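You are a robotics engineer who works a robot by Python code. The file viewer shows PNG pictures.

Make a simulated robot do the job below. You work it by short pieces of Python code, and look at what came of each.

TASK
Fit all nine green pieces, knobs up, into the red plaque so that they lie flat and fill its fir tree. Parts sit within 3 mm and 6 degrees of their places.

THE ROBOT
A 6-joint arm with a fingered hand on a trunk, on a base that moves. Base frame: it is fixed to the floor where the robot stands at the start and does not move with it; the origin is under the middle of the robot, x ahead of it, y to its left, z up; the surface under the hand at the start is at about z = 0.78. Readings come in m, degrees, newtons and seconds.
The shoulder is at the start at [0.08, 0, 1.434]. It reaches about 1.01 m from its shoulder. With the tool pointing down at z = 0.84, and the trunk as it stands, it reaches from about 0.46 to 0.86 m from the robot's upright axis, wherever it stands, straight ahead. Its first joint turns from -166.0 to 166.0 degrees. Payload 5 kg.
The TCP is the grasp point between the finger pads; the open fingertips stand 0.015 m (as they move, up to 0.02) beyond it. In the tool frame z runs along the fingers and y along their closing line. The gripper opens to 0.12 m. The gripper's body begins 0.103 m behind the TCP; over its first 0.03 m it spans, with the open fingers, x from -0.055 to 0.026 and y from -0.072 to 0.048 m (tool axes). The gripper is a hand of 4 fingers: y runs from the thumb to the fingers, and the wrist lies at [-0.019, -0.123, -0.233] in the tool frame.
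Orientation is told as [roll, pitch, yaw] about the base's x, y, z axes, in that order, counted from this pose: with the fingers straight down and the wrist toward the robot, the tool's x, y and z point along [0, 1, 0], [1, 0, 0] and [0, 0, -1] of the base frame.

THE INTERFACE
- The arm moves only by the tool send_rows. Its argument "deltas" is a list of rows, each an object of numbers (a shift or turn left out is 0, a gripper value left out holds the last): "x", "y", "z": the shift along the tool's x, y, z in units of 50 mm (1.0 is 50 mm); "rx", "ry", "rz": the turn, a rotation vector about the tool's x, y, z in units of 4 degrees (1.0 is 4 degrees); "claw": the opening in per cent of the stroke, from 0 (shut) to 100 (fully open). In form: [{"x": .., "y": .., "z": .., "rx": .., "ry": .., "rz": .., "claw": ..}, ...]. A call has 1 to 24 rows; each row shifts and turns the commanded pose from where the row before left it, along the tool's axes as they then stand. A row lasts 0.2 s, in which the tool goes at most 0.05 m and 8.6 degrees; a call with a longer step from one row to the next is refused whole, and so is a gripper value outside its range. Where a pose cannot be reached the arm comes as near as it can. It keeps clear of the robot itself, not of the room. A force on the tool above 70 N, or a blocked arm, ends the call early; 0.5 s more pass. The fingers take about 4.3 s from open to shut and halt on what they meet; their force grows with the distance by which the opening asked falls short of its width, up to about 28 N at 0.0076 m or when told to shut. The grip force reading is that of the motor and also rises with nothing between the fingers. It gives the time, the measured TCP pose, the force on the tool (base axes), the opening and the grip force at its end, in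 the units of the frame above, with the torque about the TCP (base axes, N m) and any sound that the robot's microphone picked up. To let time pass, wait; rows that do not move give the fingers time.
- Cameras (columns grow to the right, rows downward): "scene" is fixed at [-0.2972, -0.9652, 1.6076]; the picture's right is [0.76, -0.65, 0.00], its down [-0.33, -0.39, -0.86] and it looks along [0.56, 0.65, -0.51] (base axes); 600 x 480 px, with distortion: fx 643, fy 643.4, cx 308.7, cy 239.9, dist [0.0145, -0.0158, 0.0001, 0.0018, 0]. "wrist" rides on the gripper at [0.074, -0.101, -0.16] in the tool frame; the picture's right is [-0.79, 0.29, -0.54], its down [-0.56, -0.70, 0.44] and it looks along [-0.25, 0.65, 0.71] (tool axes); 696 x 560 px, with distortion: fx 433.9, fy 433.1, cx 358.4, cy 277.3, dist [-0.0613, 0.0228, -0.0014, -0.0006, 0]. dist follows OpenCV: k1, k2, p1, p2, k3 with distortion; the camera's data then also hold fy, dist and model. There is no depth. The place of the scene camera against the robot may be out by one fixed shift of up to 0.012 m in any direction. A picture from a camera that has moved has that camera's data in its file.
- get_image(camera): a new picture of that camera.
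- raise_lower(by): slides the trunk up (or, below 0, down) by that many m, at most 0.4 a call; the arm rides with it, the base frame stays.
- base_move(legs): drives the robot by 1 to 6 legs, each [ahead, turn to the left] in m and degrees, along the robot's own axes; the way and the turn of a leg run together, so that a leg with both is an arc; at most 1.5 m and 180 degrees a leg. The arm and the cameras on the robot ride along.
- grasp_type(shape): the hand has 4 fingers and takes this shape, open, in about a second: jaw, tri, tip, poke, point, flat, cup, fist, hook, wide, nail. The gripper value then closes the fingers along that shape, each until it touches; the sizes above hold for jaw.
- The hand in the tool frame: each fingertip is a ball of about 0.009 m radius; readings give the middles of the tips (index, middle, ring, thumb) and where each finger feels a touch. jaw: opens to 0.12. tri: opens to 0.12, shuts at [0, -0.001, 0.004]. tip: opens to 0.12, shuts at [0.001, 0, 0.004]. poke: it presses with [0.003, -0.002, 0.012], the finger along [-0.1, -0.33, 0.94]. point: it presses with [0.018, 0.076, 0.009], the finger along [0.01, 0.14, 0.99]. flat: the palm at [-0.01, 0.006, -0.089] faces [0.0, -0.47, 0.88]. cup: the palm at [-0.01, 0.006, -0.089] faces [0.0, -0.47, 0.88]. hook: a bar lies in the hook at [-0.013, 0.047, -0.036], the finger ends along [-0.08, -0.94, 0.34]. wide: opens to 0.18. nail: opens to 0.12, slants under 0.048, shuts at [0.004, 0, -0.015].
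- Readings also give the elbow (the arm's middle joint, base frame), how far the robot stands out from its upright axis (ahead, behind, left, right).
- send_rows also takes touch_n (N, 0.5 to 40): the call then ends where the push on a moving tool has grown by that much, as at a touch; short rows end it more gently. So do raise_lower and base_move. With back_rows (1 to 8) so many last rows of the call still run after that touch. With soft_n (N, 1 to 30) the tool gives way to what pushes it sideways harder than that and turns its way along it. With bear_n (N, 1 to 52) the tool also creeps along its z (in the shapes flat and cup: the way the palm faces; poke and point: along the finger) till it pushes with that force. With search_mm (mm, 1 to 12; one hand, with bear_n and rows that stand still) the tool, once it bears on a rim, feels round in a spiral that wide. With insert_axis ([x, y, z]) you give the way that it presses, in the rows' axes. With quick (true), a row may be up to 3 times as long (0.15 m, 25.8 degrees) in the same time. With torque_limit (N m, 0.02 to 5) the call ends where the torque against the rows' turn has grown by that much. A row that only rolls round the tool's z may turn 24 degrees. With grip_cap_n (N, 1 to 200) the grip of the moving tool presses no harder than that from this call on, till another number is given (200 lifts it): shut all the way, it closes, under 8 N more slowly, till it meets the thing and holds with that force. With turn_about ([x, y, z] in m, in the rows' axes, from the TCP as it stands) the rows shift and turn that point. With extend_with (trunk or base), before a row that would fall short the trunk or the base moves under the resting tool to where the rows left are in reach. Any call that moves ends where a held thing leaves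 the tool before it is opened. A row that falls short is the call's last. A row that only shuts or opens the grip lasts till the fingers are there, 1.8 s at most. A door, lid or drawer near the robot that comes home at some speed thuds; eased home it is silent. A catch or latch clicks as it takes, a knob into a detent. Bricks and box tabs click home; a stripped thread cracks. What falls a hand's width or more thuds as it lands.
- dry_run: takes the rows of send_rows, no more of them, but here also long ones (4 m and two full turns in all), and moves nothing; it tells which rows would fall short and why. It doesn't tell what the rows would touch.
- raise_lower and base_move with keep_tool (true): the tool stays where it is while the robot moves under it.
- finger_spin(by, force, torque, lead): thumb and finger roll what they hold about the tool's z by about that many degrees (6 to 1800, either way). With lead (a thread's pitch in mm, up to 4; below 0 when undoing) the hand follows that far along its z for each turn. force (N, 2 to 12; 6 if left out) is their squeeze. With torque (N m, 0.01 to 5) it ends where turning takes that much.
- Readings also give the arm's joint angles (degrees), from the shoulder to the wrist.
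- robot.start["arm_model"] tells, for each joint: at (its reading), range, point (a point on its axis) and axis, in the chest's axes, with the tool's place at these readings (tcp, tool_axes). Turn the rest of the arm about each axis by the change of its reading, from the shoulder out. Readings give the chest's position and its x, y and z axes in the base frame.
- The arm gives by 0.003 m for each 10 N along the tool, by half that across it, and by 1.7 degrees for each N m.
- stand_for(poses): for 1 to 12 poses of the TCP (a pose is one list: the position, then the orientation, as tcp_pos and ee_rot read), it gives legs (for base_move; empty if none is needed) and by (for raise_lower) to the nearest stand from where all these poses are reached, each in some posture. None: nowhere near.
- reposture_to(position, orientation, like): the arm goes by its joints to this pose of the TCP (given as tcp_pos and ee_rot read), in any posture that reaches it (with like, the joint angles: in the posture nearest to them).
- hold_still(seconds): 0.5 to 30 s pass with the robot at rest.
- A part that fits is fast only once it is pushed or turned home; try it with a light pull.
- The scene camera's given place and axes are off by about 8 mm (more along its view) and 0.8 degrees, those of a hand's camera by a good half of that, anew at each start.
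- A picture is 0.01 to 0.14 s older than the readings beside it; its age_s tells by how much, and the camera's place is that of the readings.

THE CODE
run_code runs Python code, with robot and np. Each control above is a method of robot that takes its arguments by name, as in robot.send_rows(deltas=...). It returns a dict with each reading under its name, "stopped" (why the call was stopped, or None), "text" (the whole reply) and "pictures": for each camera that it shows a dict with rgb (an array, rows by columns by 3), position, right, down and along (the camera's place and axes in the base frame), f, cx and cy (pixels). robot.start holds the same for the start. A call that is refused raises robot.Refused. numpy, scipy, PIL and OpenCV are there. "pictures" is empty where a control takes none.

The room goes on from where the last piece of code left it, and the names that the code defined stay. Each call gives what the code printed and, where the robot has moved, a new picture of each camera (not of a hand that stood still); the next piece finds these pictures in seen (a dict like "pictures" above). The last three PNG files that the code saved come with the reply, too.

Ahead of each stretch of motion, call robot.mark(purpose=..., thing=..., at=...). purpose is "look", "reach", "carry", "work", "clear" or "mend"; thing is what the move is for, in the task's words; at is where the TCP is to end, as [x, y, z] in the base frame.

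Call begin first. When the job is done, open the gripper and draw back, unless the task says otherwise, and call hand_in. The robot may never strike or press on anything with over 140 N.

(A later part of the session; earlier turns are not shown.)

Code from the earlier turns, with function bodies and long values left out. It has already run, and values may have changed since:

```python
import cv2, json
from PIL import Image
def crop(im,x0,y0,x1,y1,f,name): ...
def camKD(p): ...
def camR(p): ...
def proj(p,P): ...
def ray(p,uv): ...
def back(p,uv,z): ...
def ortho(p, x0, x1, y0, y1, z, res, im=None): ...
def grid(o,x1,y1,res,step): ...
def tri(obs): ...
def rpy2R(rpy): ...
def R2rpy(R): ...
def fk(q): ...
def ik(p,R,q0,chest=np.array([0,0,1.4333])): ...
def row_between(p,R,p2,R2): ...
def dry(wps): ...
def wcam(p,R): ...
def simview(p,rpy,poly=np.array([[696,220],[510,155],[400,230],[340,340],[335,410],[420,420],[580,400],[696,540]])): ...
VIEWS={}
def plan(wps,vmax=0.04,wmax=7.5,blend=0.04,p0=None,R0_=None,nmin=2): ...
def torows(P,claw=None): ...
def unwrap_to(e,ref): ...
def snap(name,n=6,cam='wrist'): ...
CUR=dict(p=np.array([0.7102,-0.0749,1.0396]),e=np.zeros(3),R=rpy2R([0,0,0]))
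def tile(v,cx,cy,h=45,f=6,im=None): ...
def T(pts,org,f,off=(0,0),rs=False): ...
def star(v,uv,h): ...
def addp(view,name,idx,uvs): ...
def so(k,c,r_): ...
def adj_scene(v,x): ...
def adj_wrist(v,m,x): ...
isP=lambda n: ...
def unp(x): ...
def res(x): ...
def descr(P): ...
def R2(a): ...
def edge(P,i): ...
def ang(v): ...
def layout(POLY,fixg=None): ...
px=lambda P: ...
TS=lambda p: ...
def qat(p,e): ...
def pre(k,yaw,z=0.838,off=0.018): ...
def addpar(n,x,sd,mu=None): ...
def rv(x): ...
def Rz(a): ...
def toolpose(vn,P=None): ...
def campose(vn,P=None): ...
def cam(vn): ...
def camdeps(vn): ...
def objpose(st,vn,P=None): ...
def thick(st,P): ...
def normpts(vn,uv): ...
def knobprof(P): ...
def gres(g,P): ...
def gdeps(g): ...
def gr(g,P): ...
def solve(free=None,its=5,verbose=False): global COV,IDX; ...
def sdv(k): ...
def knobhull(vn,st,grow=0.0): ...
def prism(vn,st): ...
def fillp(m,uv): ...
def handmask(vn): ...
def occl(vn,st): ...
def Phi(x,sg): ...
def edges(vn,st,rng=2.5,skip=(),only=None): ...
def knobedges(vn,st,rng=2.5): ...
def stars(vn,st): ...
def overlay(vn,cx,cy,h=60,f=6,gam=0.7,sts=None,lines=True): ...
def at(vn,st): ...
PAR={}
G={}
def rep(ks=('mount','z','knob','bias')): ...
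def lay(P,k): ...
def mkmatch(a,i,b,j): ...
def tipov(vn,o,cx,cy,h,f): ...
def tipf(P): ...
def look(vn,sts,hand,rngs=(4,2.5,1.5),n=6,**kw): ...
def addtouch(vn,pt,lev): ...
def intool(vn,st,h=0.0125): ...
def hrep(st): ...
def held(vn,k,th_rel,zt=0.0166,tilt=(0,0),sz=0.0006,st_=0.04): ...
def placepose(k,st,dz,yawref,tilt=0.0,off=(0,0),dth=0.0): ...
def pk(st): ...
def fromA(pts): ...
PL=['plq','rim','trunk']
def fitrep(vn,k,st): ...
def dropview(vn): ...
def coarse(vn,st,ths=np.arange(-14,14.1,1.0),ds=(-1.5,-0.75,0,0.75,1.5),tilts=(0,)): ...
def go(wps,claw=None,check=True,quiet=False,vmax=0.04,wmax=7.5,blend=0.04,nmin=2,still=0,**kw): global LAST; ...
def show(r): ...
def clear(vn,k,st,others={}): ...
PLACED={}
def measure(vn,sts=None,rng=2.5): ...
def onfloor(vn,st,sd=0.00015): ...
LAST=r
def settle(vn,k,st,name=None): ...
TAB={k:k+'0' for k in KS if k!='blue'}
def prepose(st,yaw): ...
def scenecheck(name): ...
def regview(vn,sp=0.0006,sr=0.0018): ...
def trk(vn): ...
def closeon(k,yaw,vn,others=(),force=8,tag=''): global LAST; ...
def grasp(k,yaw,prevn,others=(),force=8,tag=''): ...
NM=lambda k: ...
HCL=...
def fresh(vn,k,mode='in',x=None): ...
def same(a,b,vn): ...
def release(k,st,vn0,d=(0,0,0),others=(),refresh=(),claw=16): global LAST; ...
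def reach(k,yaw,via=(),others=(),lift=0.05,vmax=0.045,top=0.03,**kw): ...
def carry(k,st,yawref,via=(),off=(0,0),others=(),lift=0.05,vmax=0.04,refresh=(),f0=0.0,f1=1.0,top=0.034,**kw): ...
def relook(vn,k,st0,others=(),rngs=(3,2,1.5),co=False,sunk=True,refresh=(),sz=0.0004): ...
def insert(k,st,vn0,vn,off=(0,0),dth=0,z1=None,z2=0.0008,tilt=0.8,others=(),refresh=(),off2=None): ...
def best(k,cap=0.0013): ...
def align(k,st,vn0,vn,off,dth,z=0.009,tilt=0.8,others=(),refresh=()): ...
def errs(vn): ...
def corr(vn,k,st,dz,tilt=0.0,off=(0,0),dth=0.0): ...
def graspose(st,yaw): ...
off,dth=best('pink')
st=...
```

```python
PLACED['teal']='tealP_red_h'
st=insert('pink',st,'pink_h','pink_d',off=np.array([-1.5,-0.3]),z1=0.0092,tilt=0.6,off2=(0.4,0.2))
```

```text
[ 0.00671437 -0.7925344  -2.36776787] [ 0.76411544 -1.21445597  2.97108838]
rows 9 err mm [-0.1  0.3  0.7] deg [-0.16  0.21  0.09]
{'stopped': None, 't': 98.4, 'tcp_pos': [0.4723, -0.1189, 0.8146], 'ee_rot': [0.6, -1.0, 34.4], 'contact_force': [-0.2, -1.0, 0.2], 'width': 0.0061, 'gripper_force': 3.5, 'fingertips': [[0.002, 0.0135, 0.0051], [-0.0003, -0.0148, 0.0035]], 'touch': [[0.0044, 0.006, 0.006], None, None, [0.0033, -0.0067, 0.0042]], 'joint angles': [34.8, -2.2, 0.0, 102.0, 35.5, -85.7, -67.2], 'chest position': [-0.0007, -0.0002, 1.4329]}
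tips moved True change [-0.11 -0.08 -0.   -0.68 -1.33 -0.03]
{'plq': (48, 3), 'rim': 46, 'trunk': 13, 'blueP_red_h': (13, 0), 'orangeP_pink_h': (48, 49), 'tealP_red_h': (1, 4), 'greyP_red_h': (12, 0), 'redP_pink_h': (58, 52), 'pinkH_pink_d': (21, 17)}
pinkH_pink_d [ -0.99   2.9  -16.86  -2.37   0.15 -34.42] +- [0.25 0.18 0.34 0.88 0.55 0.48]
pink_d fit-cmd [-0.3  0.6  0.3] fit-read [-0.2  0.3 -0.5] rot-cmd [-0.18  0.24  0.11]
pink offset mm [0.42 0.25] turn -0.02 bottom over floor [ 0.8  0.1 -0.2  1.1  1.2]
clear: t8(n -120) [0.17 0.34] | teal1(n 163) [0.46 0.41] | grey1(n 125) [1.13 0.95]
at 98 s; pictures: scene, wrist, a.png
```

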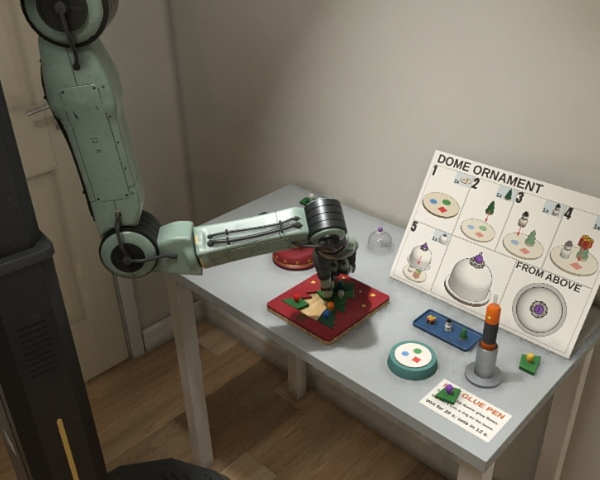

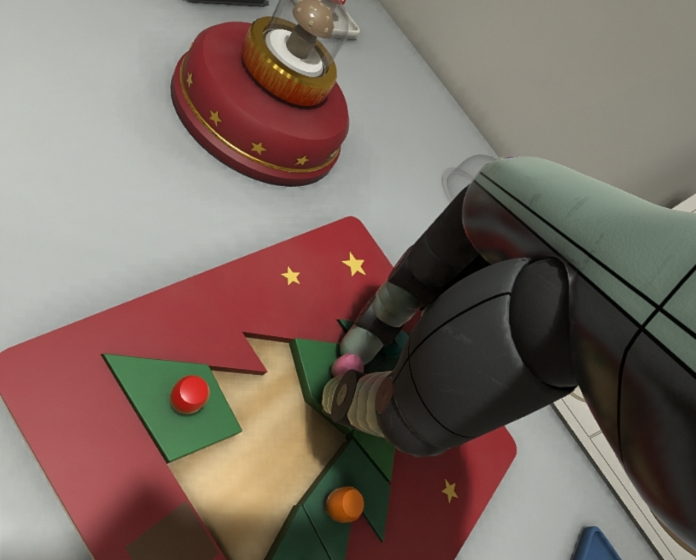

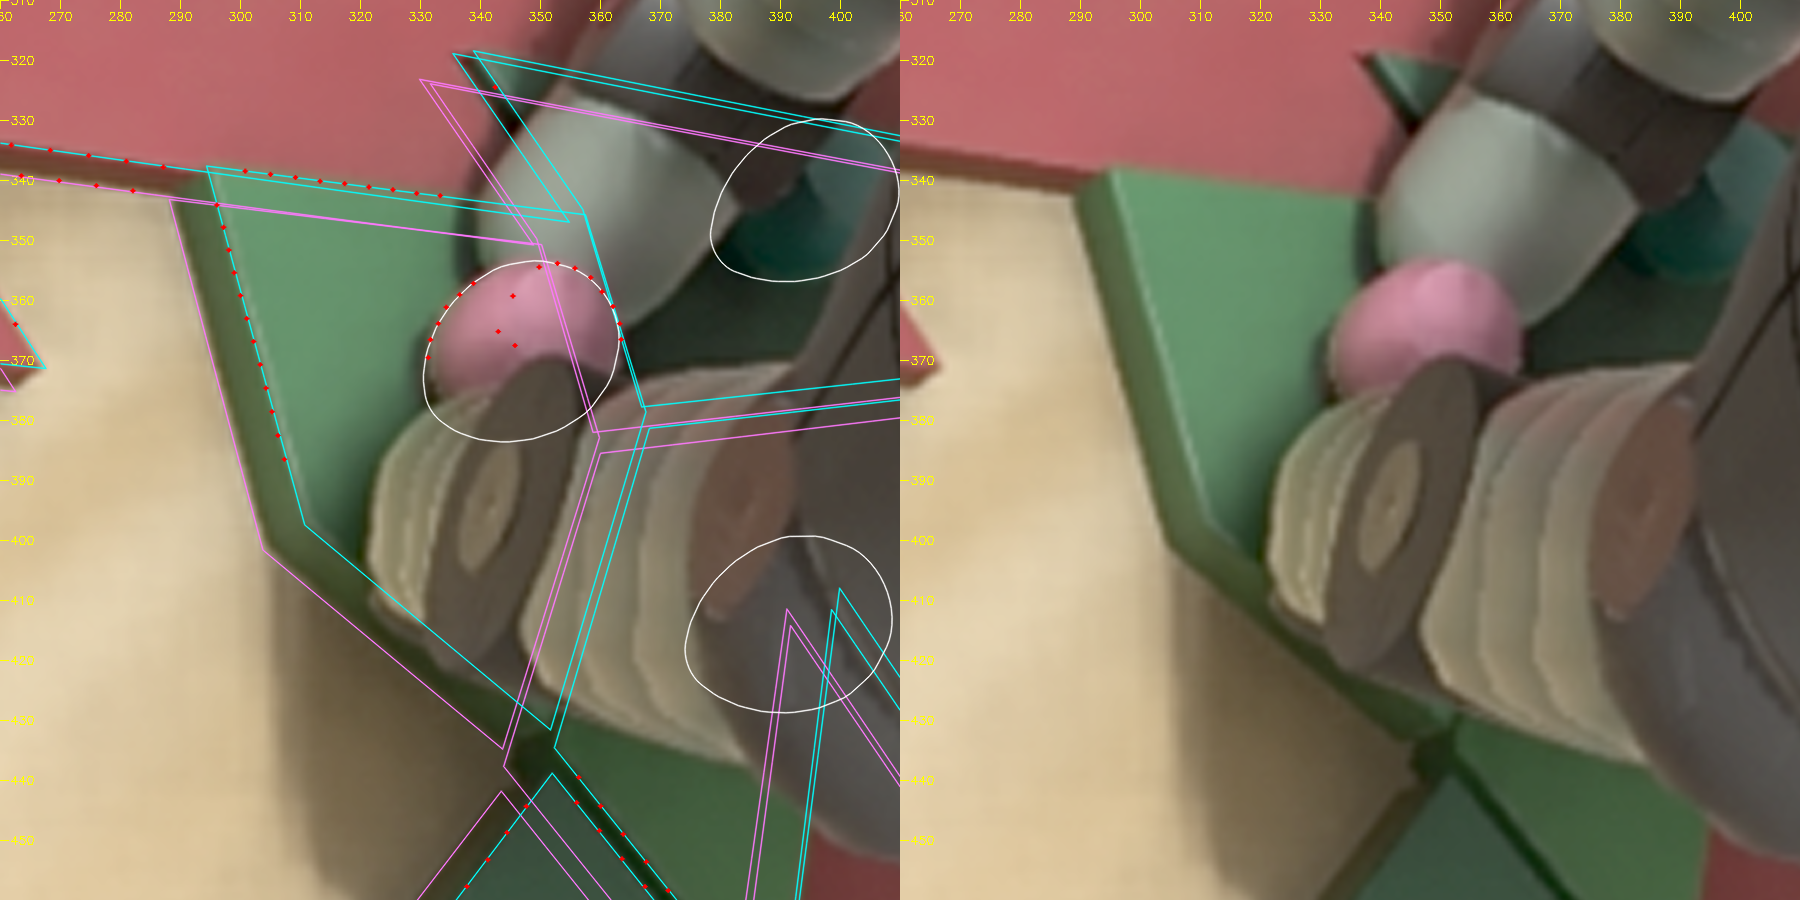

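```python
release('pink',st,'pink_d',(0,0,0),[],['orange','red'])
def enh(vn,x0,y0,x1,y1,f):
    im=VIEWS[vn]['rgb'][y0:y1,x0:x1].astype(float);lo,hi=np.percentile(im,[2,90]);im=np.clip((im-lo)/(hi-lo),0,1)*255
    return cv2.resize(im.astype(np.uint8),None,fx=f,fy=f,interpolation=cv2.INTER_CUBIC)
Image.fromarray(np.hstack([enh('or_pre',280,0,696,330,2),enh('S_1',130,0,250,220,3),enh('grey_h',380,0,560,220,3)])).save('b.png')
```

```text
{'stopped': None, 't': 100.3, 'tcp_pos': [0.4723, -0.1187, 0.8146], 'ee_rot': [0.6, -1.0, 34.4], 'contact_force': [-0.6, 0.3, 0.3], 'mean force': [-0.12, -0.11, -0.04], 'width': 0.016, 'gripper_force': 0.1, 'fingertips': [[0.0006, 0.0192, 0.0056], [-0.0006, -0.0199, 0.0042]], 'joint angles': [34.8, -2.2, 0.0, 102.0, 35.5, -85.7, -67.2], 'chest position': [-0.0007, -0.0002, 1.4329]}
{'plq': (48, 3), 'rim': 47, 'trunk': 13, 'blueP_red_h': (16, 0), 'tealP_red_h': (2, 6), 'greyP_red_h': (6, 0), 'pinkP': (15, 28), 'orangeP_pink_r': (42, 50), 'redP_pink_r': (58, 54)}
pink offset mm [-0.03  0.63] turn 0.57 bottom over floor [-0. -0. -0. -0. -0.]
clear: t8(n -120) [0.29 0.1 ] | teal1(n 163) [1.16 0.92] | grey1(n 125) [1.79 1.32]
orange offset mm [-0.42 -0.44] turn -0.16 bottom over floor [-0. -0. -0. -0. -0. -0.]
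red offset mm [-0.06  0.55] turn 0.19 bottom over floor [-0. -0. -0. -0.]
at 100 s; pictures: scene, wrist, a.png, b.png
```

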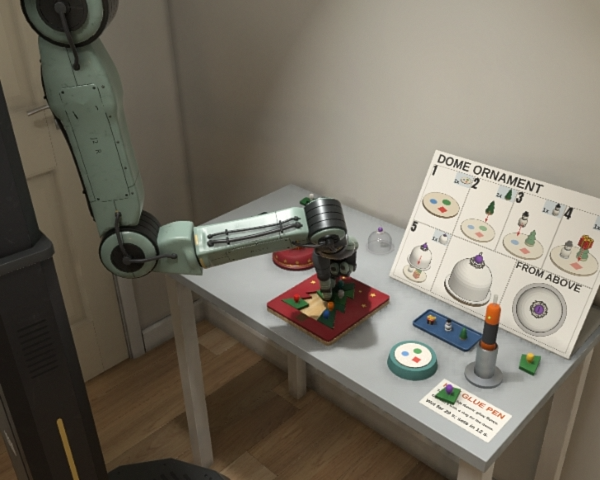

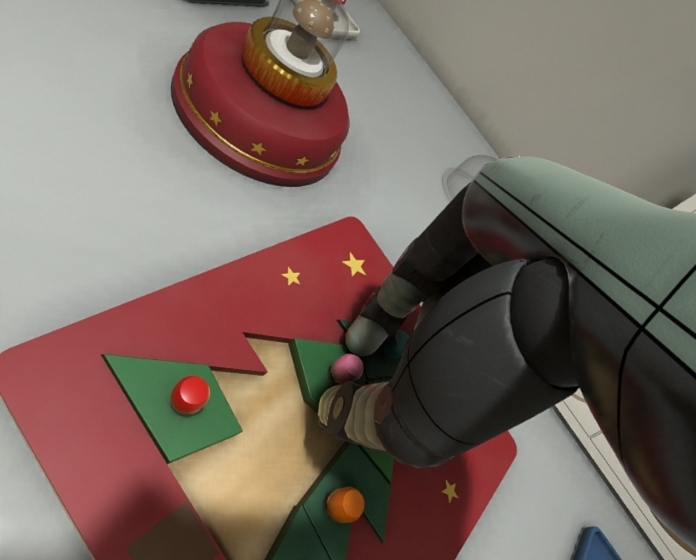

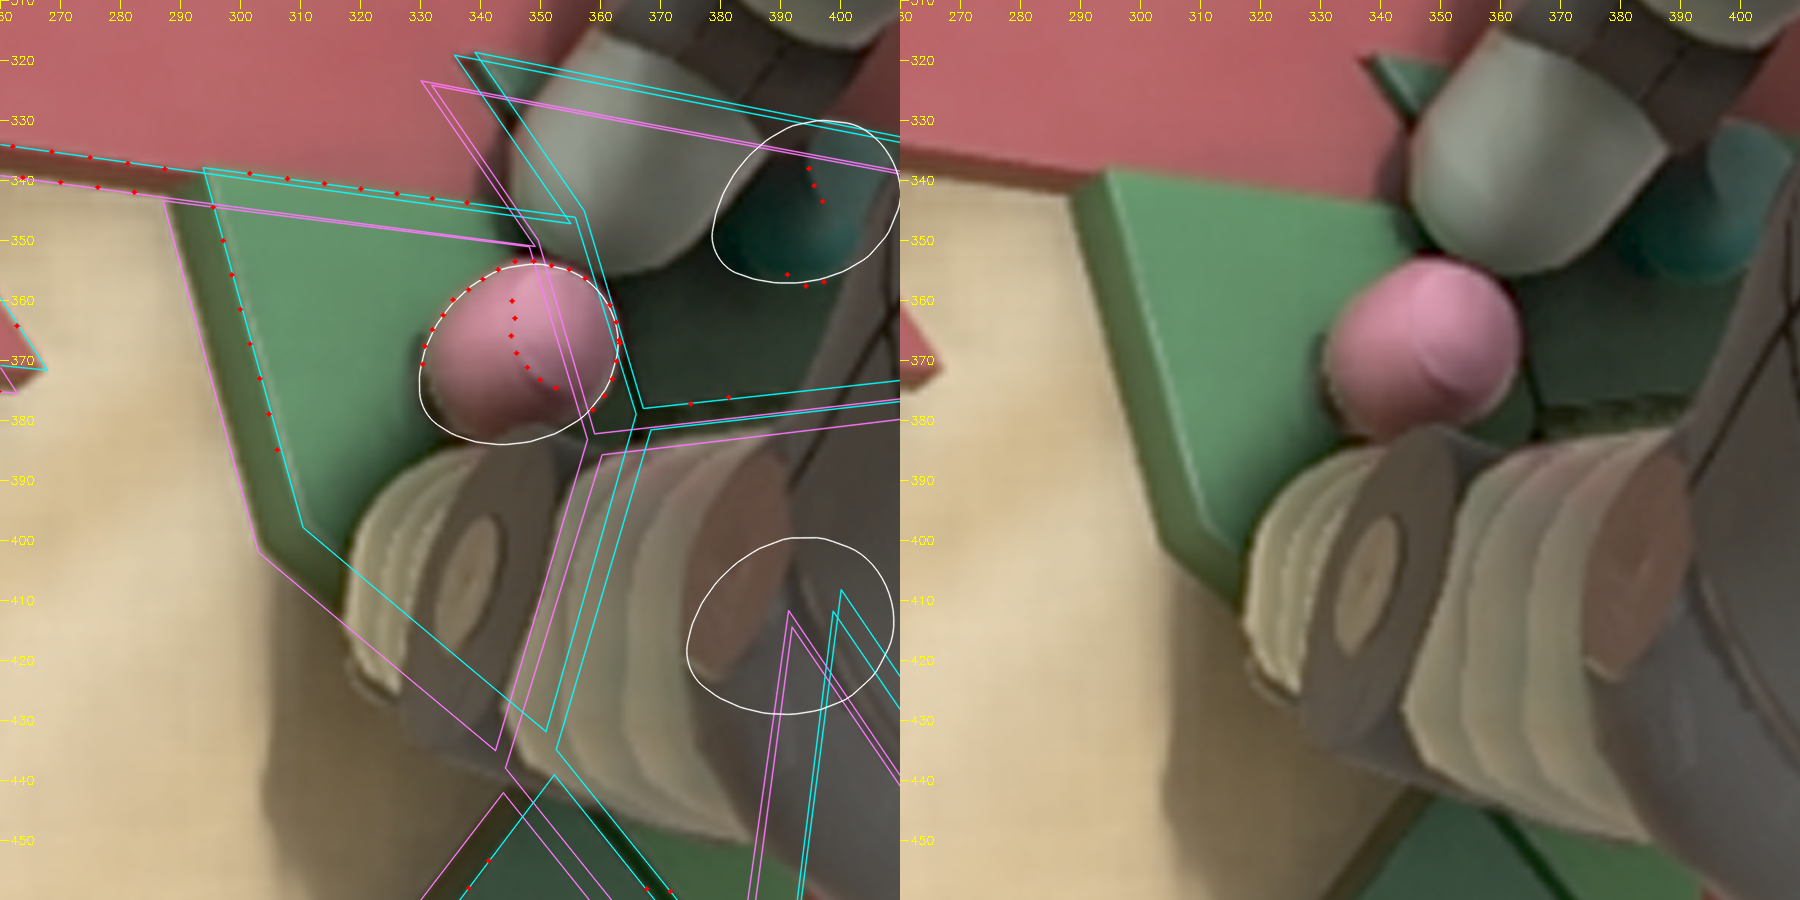

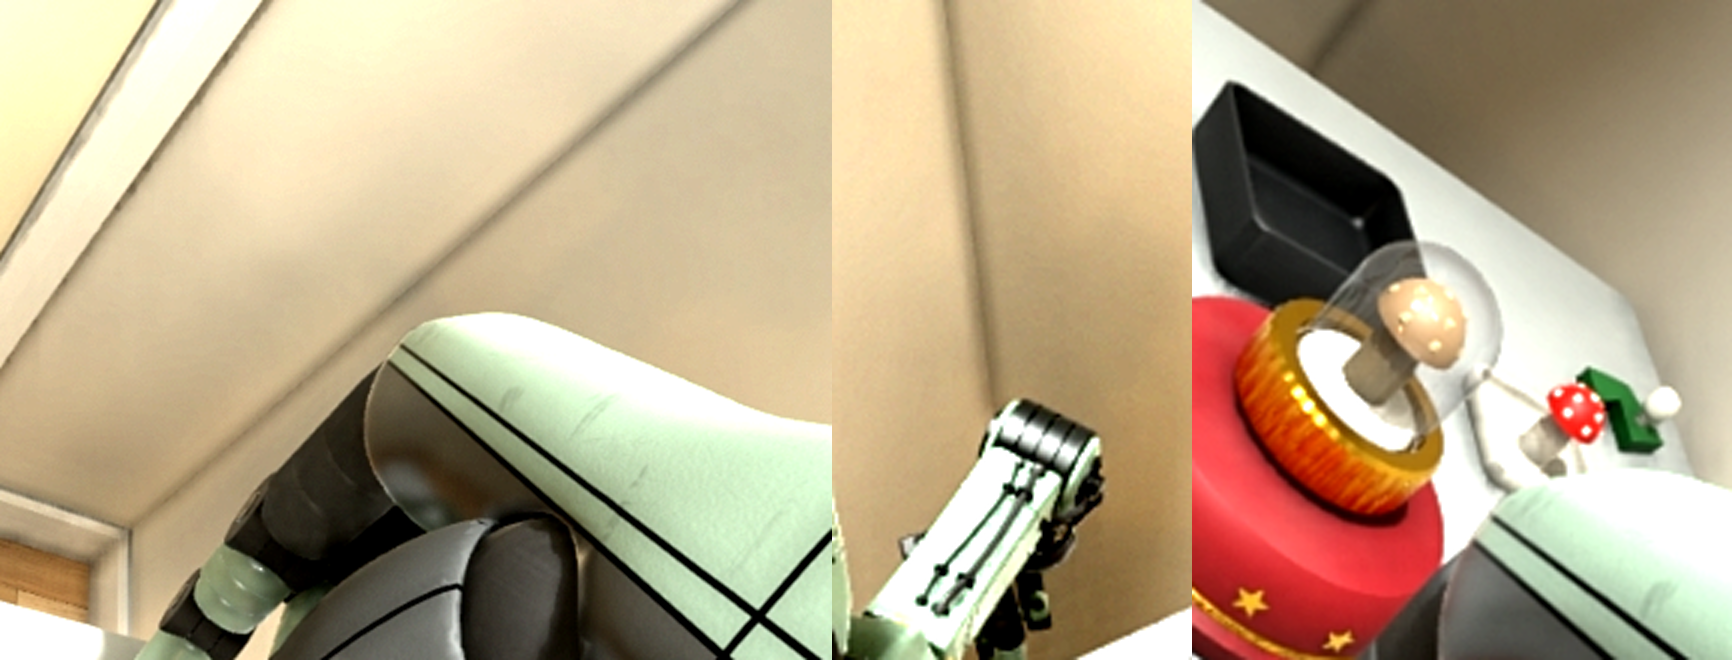

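```python
A_=[];b_=[]
for vn,uvs in [('or_pre',T([(740,5),(500,205),(133,528)],(280,0),2,rs=True)),('S_1',T([(947,10),(988,370)],(130,0),3,(832,0),rs=True)),('grey_h',T([(1360,8),(1315,62)],(380,0),3,(1192,0),rs=True))]:
    c=cam(vn)
    for d in ray(c,uvs): n=np.array([-d[1],d[0]]);n/=np.linalg.norm(n);A_.append(n);b_.append(n@c['position'][:2])
X=np.linalg.lstsq(np.array(A_),np.array(b_),rcond=None)[0];print('corner',X,(np.array(A_)@X-b_).round(4))
e=back(cam('start'),T([(0,185),(900,630)],(0,150),3),PAR['z'][0])[:,:2];t_=(e[0]-e[1])/np.linalg.norm(e[0]-e[1]);nW=np.array([t_[1],-t_[0]])
print('normal',np.degrees(ang(nW)),'edge',e@nW,'corner',X@nW,'white',PAR['p:white0'],PAR['p:white0'][:2]@nW,sdv('p:white0'))
sc=snap('S_pink_r',6,'scene');regview('S_pink_r');sc['sts']=[]
o=overlay('S_pink_r',335,255,54,9,0.6);p,R=toolpose('pink_r');c=cam('S_pink_r')
for x,col in((-0.05,(255,0,0)),(0.015,(0,255,0))):
    for y in(0.03,0.05):
        uv=proj(c,np.array([[x,y,z] for z in(0,-0.04,-0.08,-0.12)])@R.T+p);q=((uv-[335-54,255-54])*9).astype(np.int32);cv2.polylines(o,[q],False,col,1)
        for w in q: cv2.circle(o,tuple(map(int,w)),3,col,-1)
Image.fromarray(o).save('b.png')
for e_ in ([0,-8,28],[0,-12,28],[-10,-8,28],[0,0,28]):
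    print(e_,qat([0.748,0.261,0.804],e_)[:2],qat([0.748,0.261,0.85],e_)[:2])
```

```text
corner [0.74392219 0.94041511] [ 0.0025 -0.0031 -0.0008  0.0022 -0.0004  0.0011 -0.0015]
normal 6.506930070438928 edge [0.81833575 0.81833575] corner 0.8457009907034212 white [0.74665023 0.26148581 2.15003851] 0.7714728877668465 [0.0006916  0.00042658 0.01686154]
[0, -8, 28] (array([-17.5791957 ,  29.71287457,   0.        ,  53.02437877,  11.77994461, -38.8080747 , -16.63895538]), np.float64(5.021316695774658e-11)) (array([-17.57915795,  28.26160594,   0.        ,  63.28498965,  10.0007901 , -47.46023912, -14.20697786]), np.float64(1.617150857669003e-11))
[0, -12, 28] (array([-17.30696589,  27.38243801,   0.        ,  55.01357658,  14.23495595, -34.7258268 , -18.83857449]), np.float64(6.640699101723158e-10)) (array([-17.30696615,  25.92251367,   0.        ,  65.23776685,  11.79342105, -43.26751111, -15.70503836]), np.float64(1.8699153336854124e-10))
[-10, -8, 28] (array([-21.67169587,  28.51785524,   0.        ,  55.02475087,  -5.61717807, -37.80970463,  -6.0590434 ]), np.float64(1.603606136768576e-11)) (array([-21.67134089,  27.21859912,   0.        ,  64.98570483,  -4.74956237, -46.43641714,  -7.22478949]), np.float64(3.113065361048939e-12))
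[0, 0, 28] (array([-18.12036854,  35.44546117,   0.        ,  46.28769589,   8.3358905 , -45.44786789, -13.78719432]), np.float64(1.3433698597964394e-13)) (array([-18.12028583,  33.67201599,   0.        ,  57.28058577,   7.28375208, -54.58244517, -12.15390466]), np.float64(7.66053886991358e-14))
at 100 s; pictures: b.png
```

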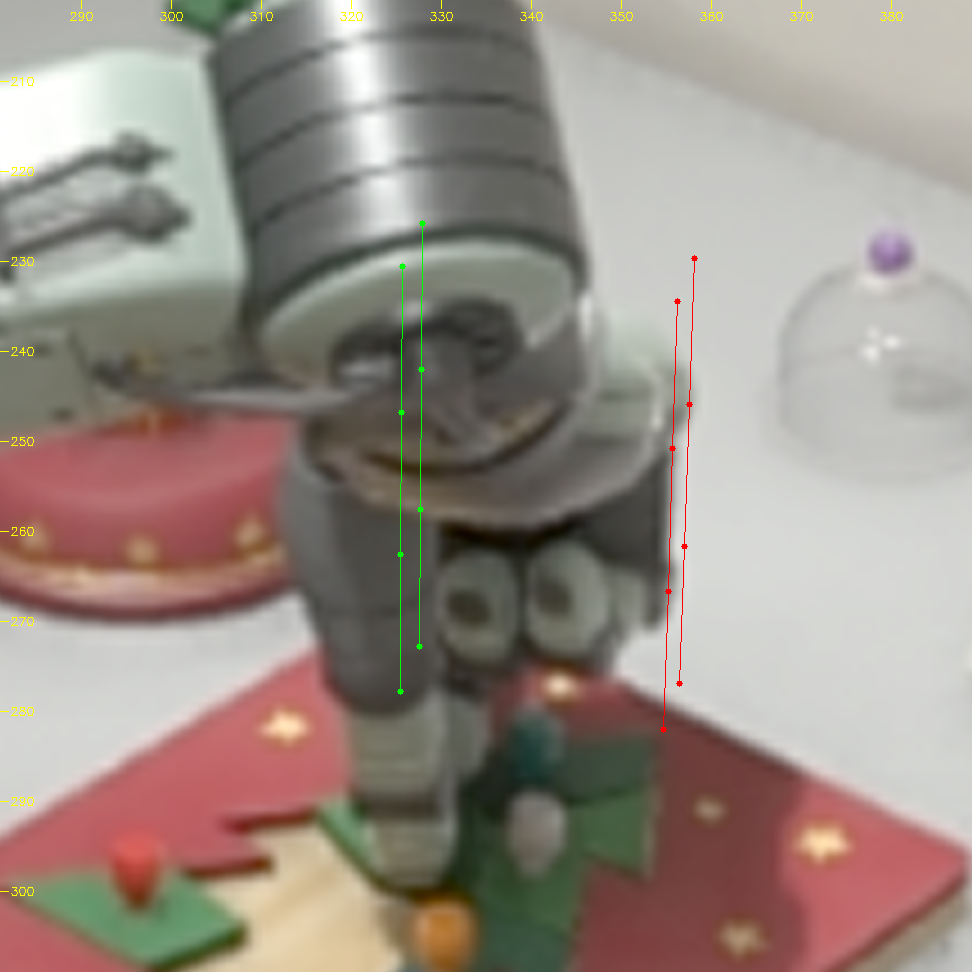

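```python
for vn,uv in (('or_pre',[(0,163),(214,240)]),('blue_pre',[(15,95),(222,219)])):
    q=back(cam(vn),uv,0.0);print(q.round(3),np.degrees(ang(q[1,:2]-q[0,:2])))
q=back(cam('or_pre'),T([(128,532),(130,625)],(280,0),2,rs=True),0.1);print(q.round(3),q[:,:2]@nW)
```

```text
[[-0.092  0.891  0.   ]
 [ 0.396  0.919  0.   ]] 3.3399790609909368
[[-0.383  0.826  0.   ]
 [ 0.184  0.896  0.   ]] 6.990254283138601
[[0.74  0.937 0.1  ]
 [0.76  0.793 0.1  ]] [0.84178427 0.84513151]
at 100 s; pictures: none, as the robot has not moved
```

```python
ok=reach('white',24,via=[([0.60,0.02,0.905],[0,0,30])],lift=0.05,top=0.025,vmax=0.04)
print(ok)
```

```text
rows 17 err mm [-1.3  2.2 -1.5] deg [ 0.3 -0.1  0.2]
{'stopped': None, 't': 104.1, 'tcp_pos': [0.7499, 0.2545, 0.827], 'ee_rot': [0.3, -0.1, 24.2], 'contact_force': [-0.4, -0.1, -0.2], 'width': 0.016, 'gripper_force': 0.0, 'fingertips': [[0.0006, 0.0192, 0.0056], [-0.0006, -0.0199, 0.0042]], 'joint angles': [-18.2, 33.6, 0.0, 53.6, 4.9, -50.4, -7.8], 'chest position': [-0.0005, 0.0002, 1.4329]}
{'white0': (42, 39)}
white_pre fit-cmd [-1.3  1.7 -0.9] fit-read [ 0.  -0.6  0.6] rot-cmd [ 0.19 -0.02  0.24]
True
at 104 s; pictures: scene, wrist, b.png
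```

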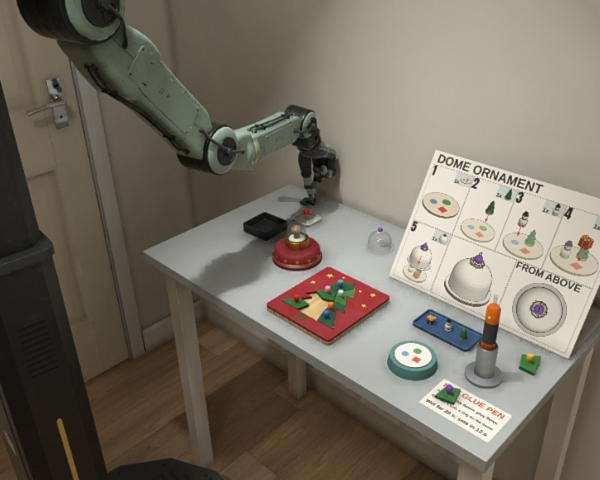

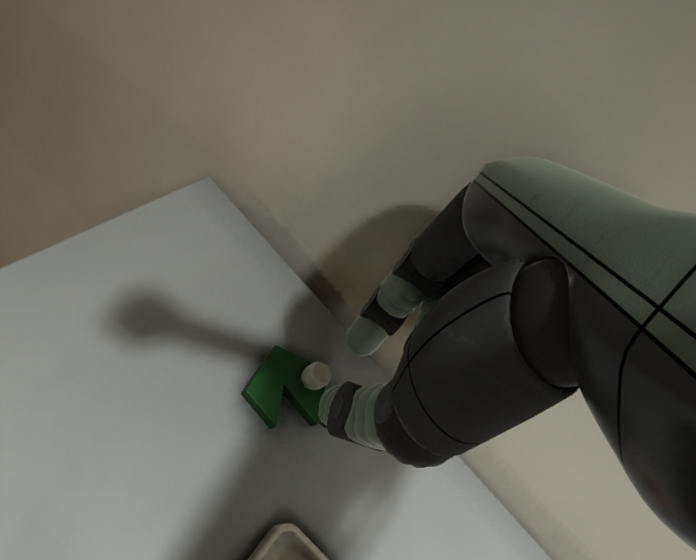

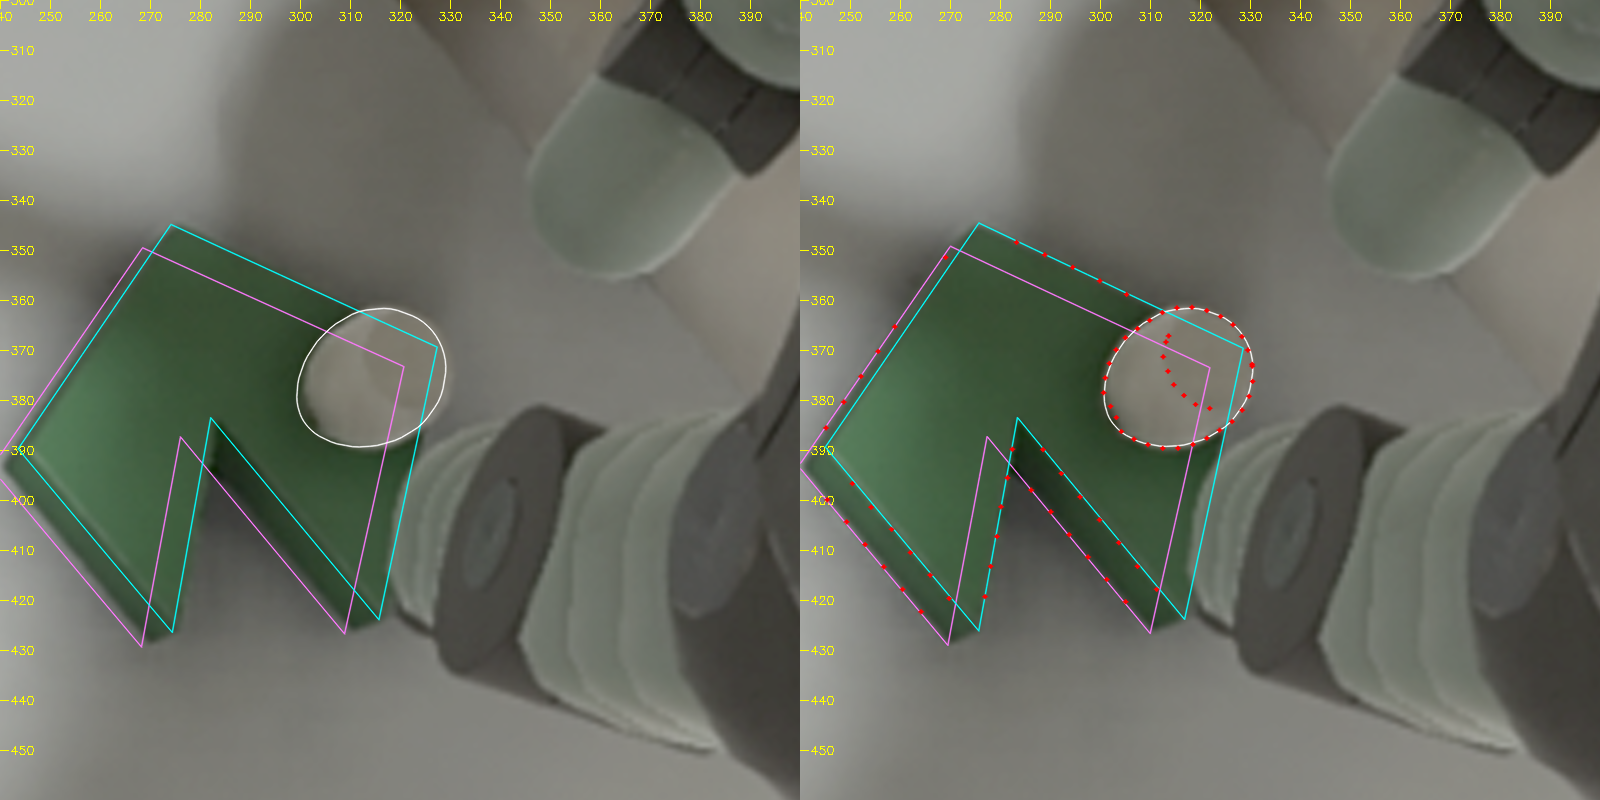

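```python
def closeon(k,yaw,vn,others=(),force=8,tag=''):
    global LAST
    d=intool(vn,TAB[k])-[2.1,-0.5,5.0];d=np.where(abs(d)>[0.7,1.4,0.8],d*0.8,0)
    rows=[{'claw':0},{},{}]
    if d.any():
        rows=[dict(x=d[0]/50,y=d[1]/50,z=d[2]/50)]+rows;CUR['p']=CUR['p']+rpy2R(CUR['e'])@d*1e-3
    r=robot.send_rows(deltas=rows,grip_cap_n=force);LAST=r;print(d);show(r)
    vc=k+'_c'+tag;look(vc,list(others),[HCL]);PAR['v:'+vc][:3]=toolpose(vn)[0]+rpy2R(CUR['e'])@d*1e-3-VIEWS[vc]['p0']
    st=held(vc,k,PAR['p:'+TAB[k]][2]-np.radians(yaw),zt=(intool(vc,TAB[k])[2]+12.5)*1e-3,st_=0.02);coarse(vc,st)
    for rng in(3,2,1.5): o=measure(vc,rng=rng);solve(['v:'+vc,'p:'+st])
    solve(its=3)
    print(o);hrep(st);print('turned by',np.degrees(PAR['p:'+st][5]-PAR['p:'+TAB[k]][2])+yaw)
    Image.fromarray(np.hstack([overlay(vn,340,380,70,6,0.55),overlay(vc,340,380,70,6,0.55)])).save('a.png');return st
st=grasp('white',24,'white_pre')
```

```text
rows 6 err mm [ 0.3  2.4 -0.2] deg [ 0.3 -0.1  0.2]
{'stopped': None, 't': 105.5, 'tcp_pos': [0.7489, 0.2614, 0.8043], 'ee_rot': [0.3, -0.1, 24.2], 'contact_force': [-0.1, 0.2, 0.3], 'width': 0.016, 'gripper_force': 0.0, 'fingertips': [[0.0006, 0.0192, 0.0056], [-0.0006, -0.0199, 0.0042]], 'joint angles': [-18.7, 34.9, 0.0, 47.1, 4.8, -45.2, -7.7], 'chest position': [-0.0006, -0.0, 1.4329]}
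{'white0': (24, 28)} [ 2.31 -0.57  4.69]
white_g fit-cmd [ 0.   0.7 -0.5] fit-read [-0.3 -1.7 -0.3] rot-cmd [0.21 0.03 0.1 ]
[0. 0. 0.]
{'stopped': None, 't': 107.2, 'tcp_pos': [0.7488, 0.2614, 0.8043], 'ee_rot': [0.3, -0.1, 24.2], 'contact_force': [-0.4, -0.4, 0.1], 'mean force': [-0.16, 0.18, 0.12], 'width': 0.0071, 'gripper_force': 8.2, 'fingertips': [[0.0022, 0.0121, 0.0051], [0.0, -0.0147, 0.0027]], 'touch': [[0.0023, 0.0057, 0.0047], None, None, [0.0005, -0.0064, 0.0037]], 'joint angles': [-18.7, 34.9, 0.0, 47.2, 4.8, -45.2, -7.6], 'chest position': [-0.0006, -0.0, 1.4329]}
{'whiteH_white_c': (38, 17)}
whiteH_white_c [ -0.57   2.04 -16.85  -0.03   1.94 103.18] +- [0.25 0.18 0.36 0.5  0.55 0.37]
turned by 4.093809799186019
at 107 s; pictures: scene, wrist, a.png
```

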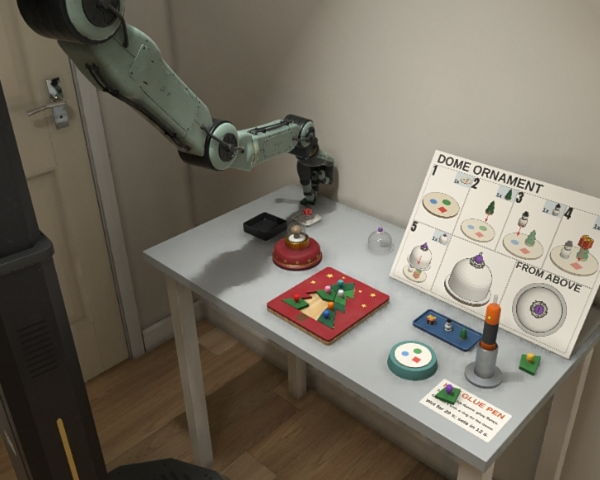

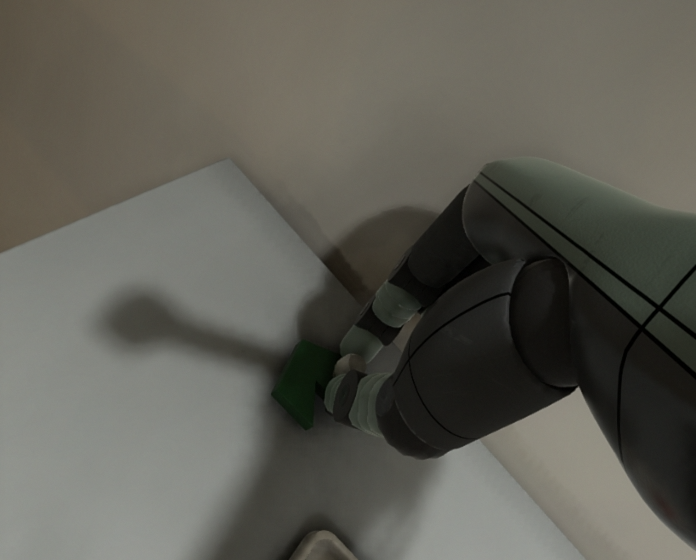

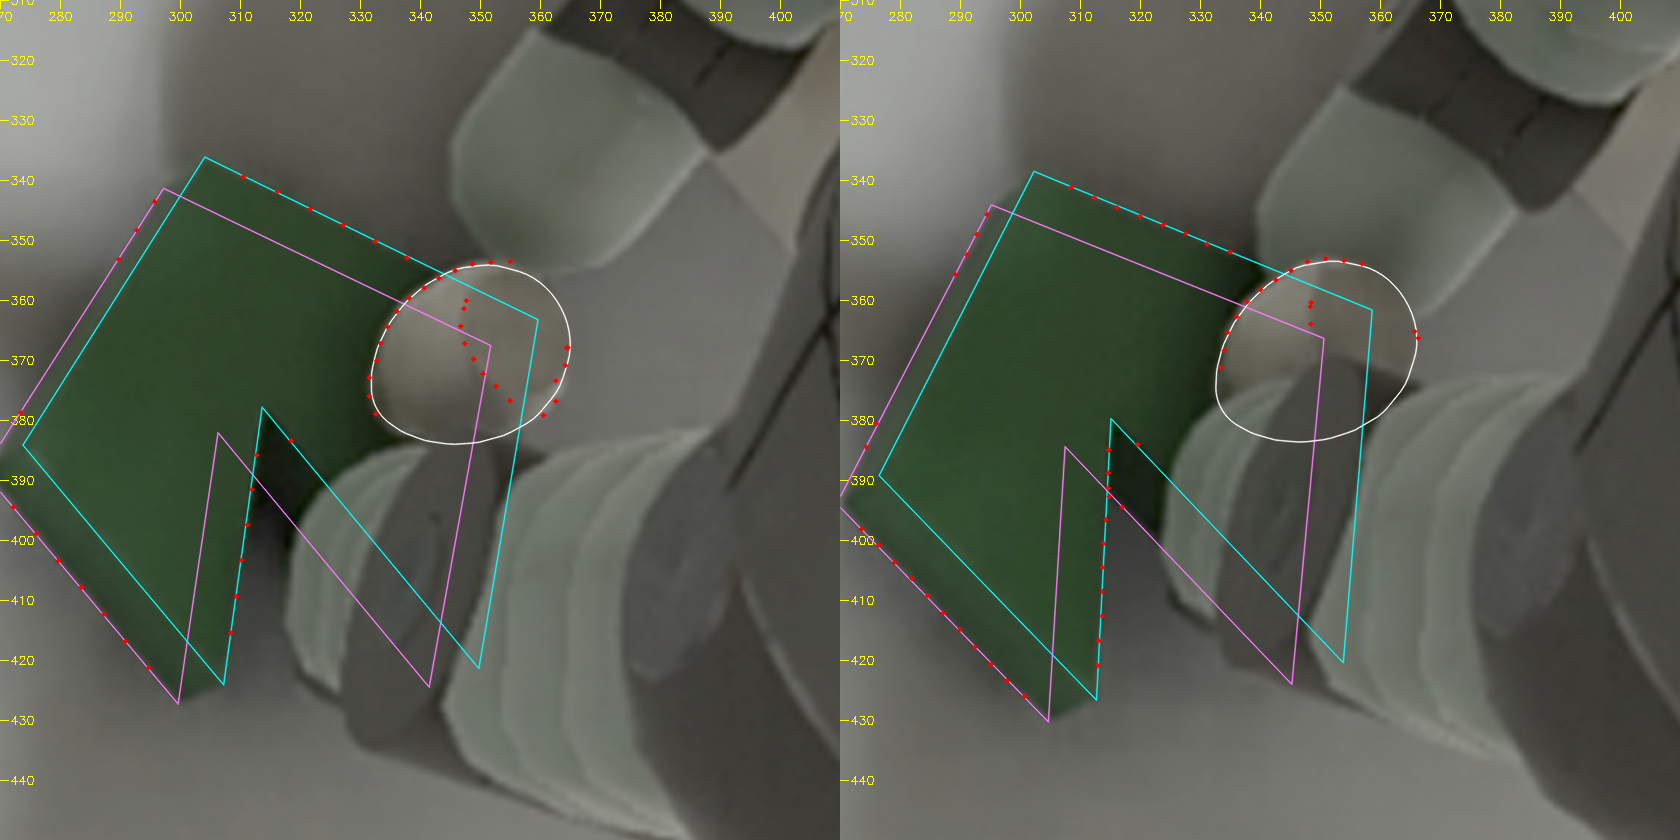

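```python
off,dth=best('white')
st=carry('white',st,-103,via=[([0.61,0.03,0.925],0.5,0)],lift=0.06,refresh=['orange','blue','teal','grey','pink'],off=off*1e-3,vmax=0.045)
```

```text
best [-0.03 -0.43 -0.03] clear [1.13 1.16 0.69 0.67 1.09 1.14 1.04 1.15 0.55 0.84]
[ 0.42619159 -0.10735739  0.82452929] [   0.            0.         -103.17672598]
rows 20 err mm [0.1 1.  1.5] deg [0.2  0.1  0.28]
{'stopped': None, 't': 111.7, 'tcp_pos': [0.4263, -0.1064, 0.826], 'ee_rot': [0.2, 0.1, -102.9], 'contact_force': [-0.9, 0.4, 0.4], 'width': 0.0075, 'gripper_force': 8.3, 'fingertips': [[0.0022, 0.0121, 0.0051], [0.0006, -0.0136, 0.003]], 'touch': [[0.002, 0.0057, 0.0051], None, None, [0.0009, -0.0066, 0.0045]], 'joint angles': [-2.7, -3.5, 0.0, 105.5, -37.7, -108.8, 95.3], 'chest position': [-0.0008, -0.0002, 1.4329]}
tips moved True change [-0.15  0.74  0.15  0.19 -0.91 -2.27]
{'plq': (14, 6), 'rim': 55, 'trunk': 0, 'redP_pink_r': (14, 0), 'whiteH_white_h': (32, 20), 'orangeP_white_h': (24, 33), 'blueP_white_h': (8, 15), 'tealP_white_h': (47, 43), 'greyP_white_h': (41, 33), 'pinkP_white_h': (29, 40)}
whiteH_white_h [ -0.64   2.77 -16.76   0.02   0.98 100.94] +- [0.24 0.22 0.31 0.81 0.4  0.45]
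white_h fit-cmd [ 0.2 -0.3 -0. ] fit-read [ 0.  -1.2 -1.5] rot-cmd [0.26 0.11 0.25]
white offset mm [ 1.27 -0.91] turn -1.99 bottom over floor [11.1 10.8 11.4 11.3 11.7 11.7]
clear: t8(n -120) [0.61 1.44] | t7(n 6) [1.86 2.6 ] | t6(n -120) [0.08 1.07] | red3(n 1) [1.73 2.89] | pink1(n 165) [-1.12 -0.08]
orange offset mm [-0.52 -0.46] turn 0.58 bottom over floor [0. 0. 0. 0. 0. 0.]
blue offset mm [-0.38  0.41] turn -0.88 bottom over floor [0. 0. 0. 0.]
teal offset mm [-0.17  0.77] turn -0.17 bottom over floor [0. 0. 0. 0. 0.]
grey offset mm [-0.05 -0.08] turn -0.13 bottom over floor [0. 0. 0. 0. 0. 0.]
pink offset mm [-0.1   0.69] turn 0.06 bottom over floor [0. 0. 0. 0. 0.]
at 112 s; pictures: scene, wrist, a.png
```

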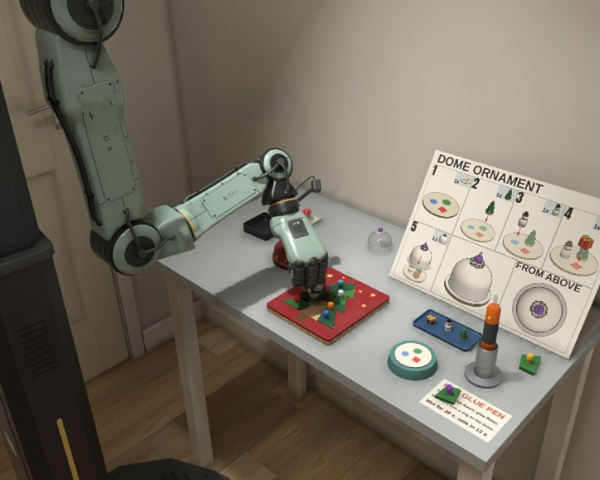

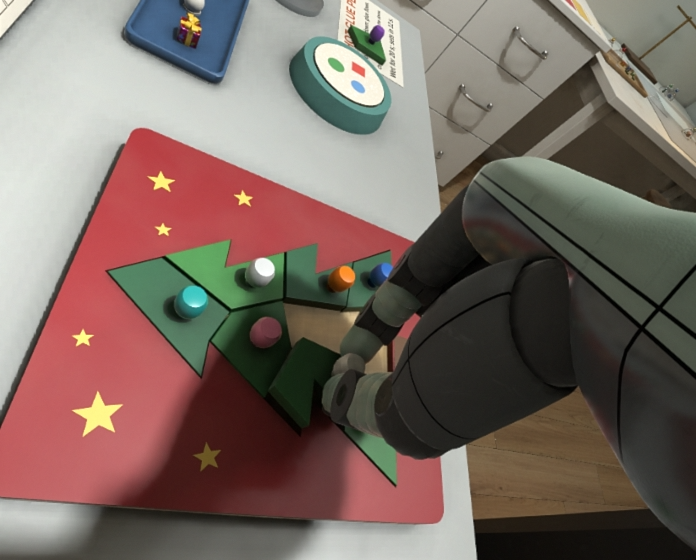

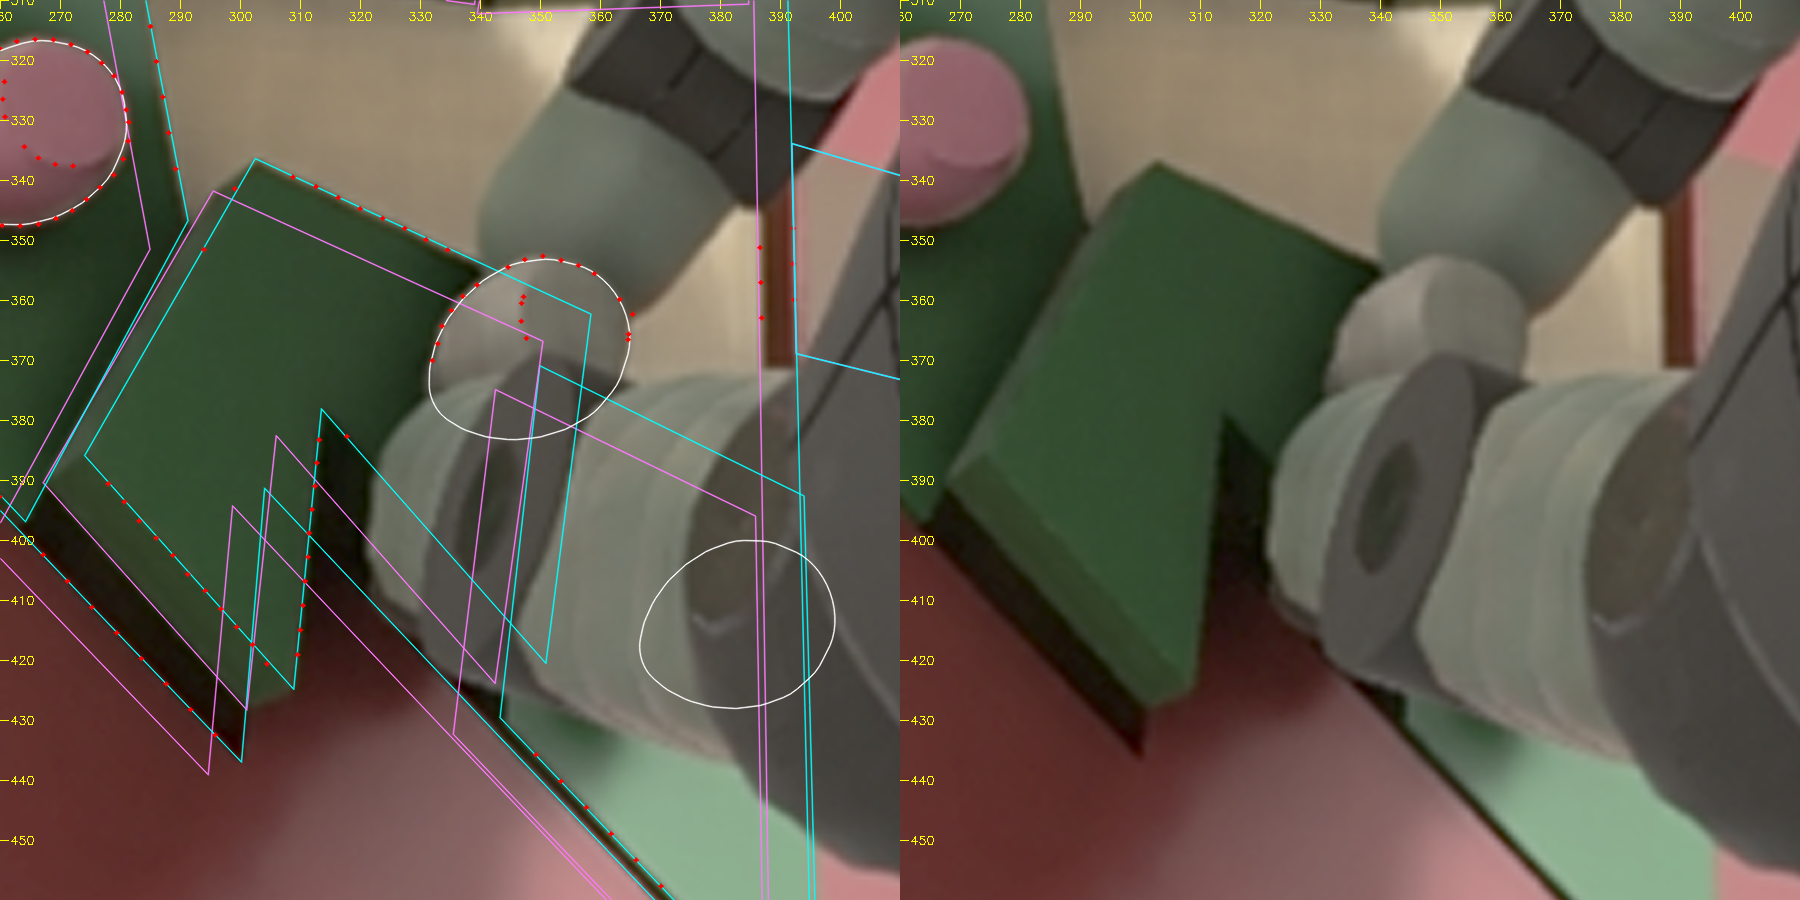

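```python
off,dth=best('white')
st=align('white',st,'white_h','white_h2',off,dth,z=0.0092,tilt=0.7,others=['purple0'])
```

```text
best [-0.04 -0.45 -0.22] clear [1.14 1.25 0.7  0.75 1.07 1.22 1.02 1.23 0.65 0.77]
[-0.85539729  0.20560433 -1.91917486] [-0.20682838 -0.77969183  1.80606031]
rows 5 err mm [1.1 1.  1.2] deg [-0.09  0.28  0.27]
{'stopped': None, 't': 112.7, 'tcp_pos': [0.4264, -0.1062, 0.8238], 'ee_rot': [-0.3, -0.5, -101.1], 'contact_force': [0.5, 0.5, 0.3], 'mean force': [0.0, -0.42, -0.08], 'width': 0.0079, 'gripper_force': 8.5, 'fingertips': [[0.0022, 0.0121, 0.0051], [0.0006, -0.0136, 0.003]], 'touch': [[0.0023, 0.0064, 0.0055], None, None, [0.0004, -0.0071, 0.0043]], 'joint angles': [-3.3, -3.7, 0.0, 105.3, -38.4, -108.2, 94.1], 'chest position': [-0.0007, -0.0001, 1.4329]}
tips moved False change [ 0.04  0.06 -0.06  0.08  0.1  -0.02]
{'plq': (14, 6), 'rim': 40, 'trunk': 0, 'purple0': (16, 19), 'blueP_white_h': (7, 13), 'orangeP_white_h': (24, 33), 'tealP_white_h': (46, 44), 'greyP_white_h': (39, 34), 'redP_pink_r': (14, 0), 'pinkP_white_h': (29, 40), 'whiteH_white_h2': (34, 20)}
whiteH_white_h2 [ -0.6    2.8  -16.82  -0.04   1.   100.92] +- [0.21 0.19 0.23 0.62 0.34 0.37]
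white_h2 fit-cmd [0.7 0.7 0.7] fit-read [-0.4 -0.2 -0.5] rot-cmd [-0.04  0.13  0.3 ]
white offset mm [0.44 0.36] turn -0.17 bottom over floor [ 9.7  9.8 10.1  9.9 10.   9.9]
clear: t8(n -120) [0.19 0.28] | t7(n 6) [1.25 1.27] | t6(n -120) [0.13 0.29] | red3(n 1) [1.52 1.7 ] | pink1(n 165) [0.42 0.53]
at 113 s; pictures: scene, wrist, a.png
```

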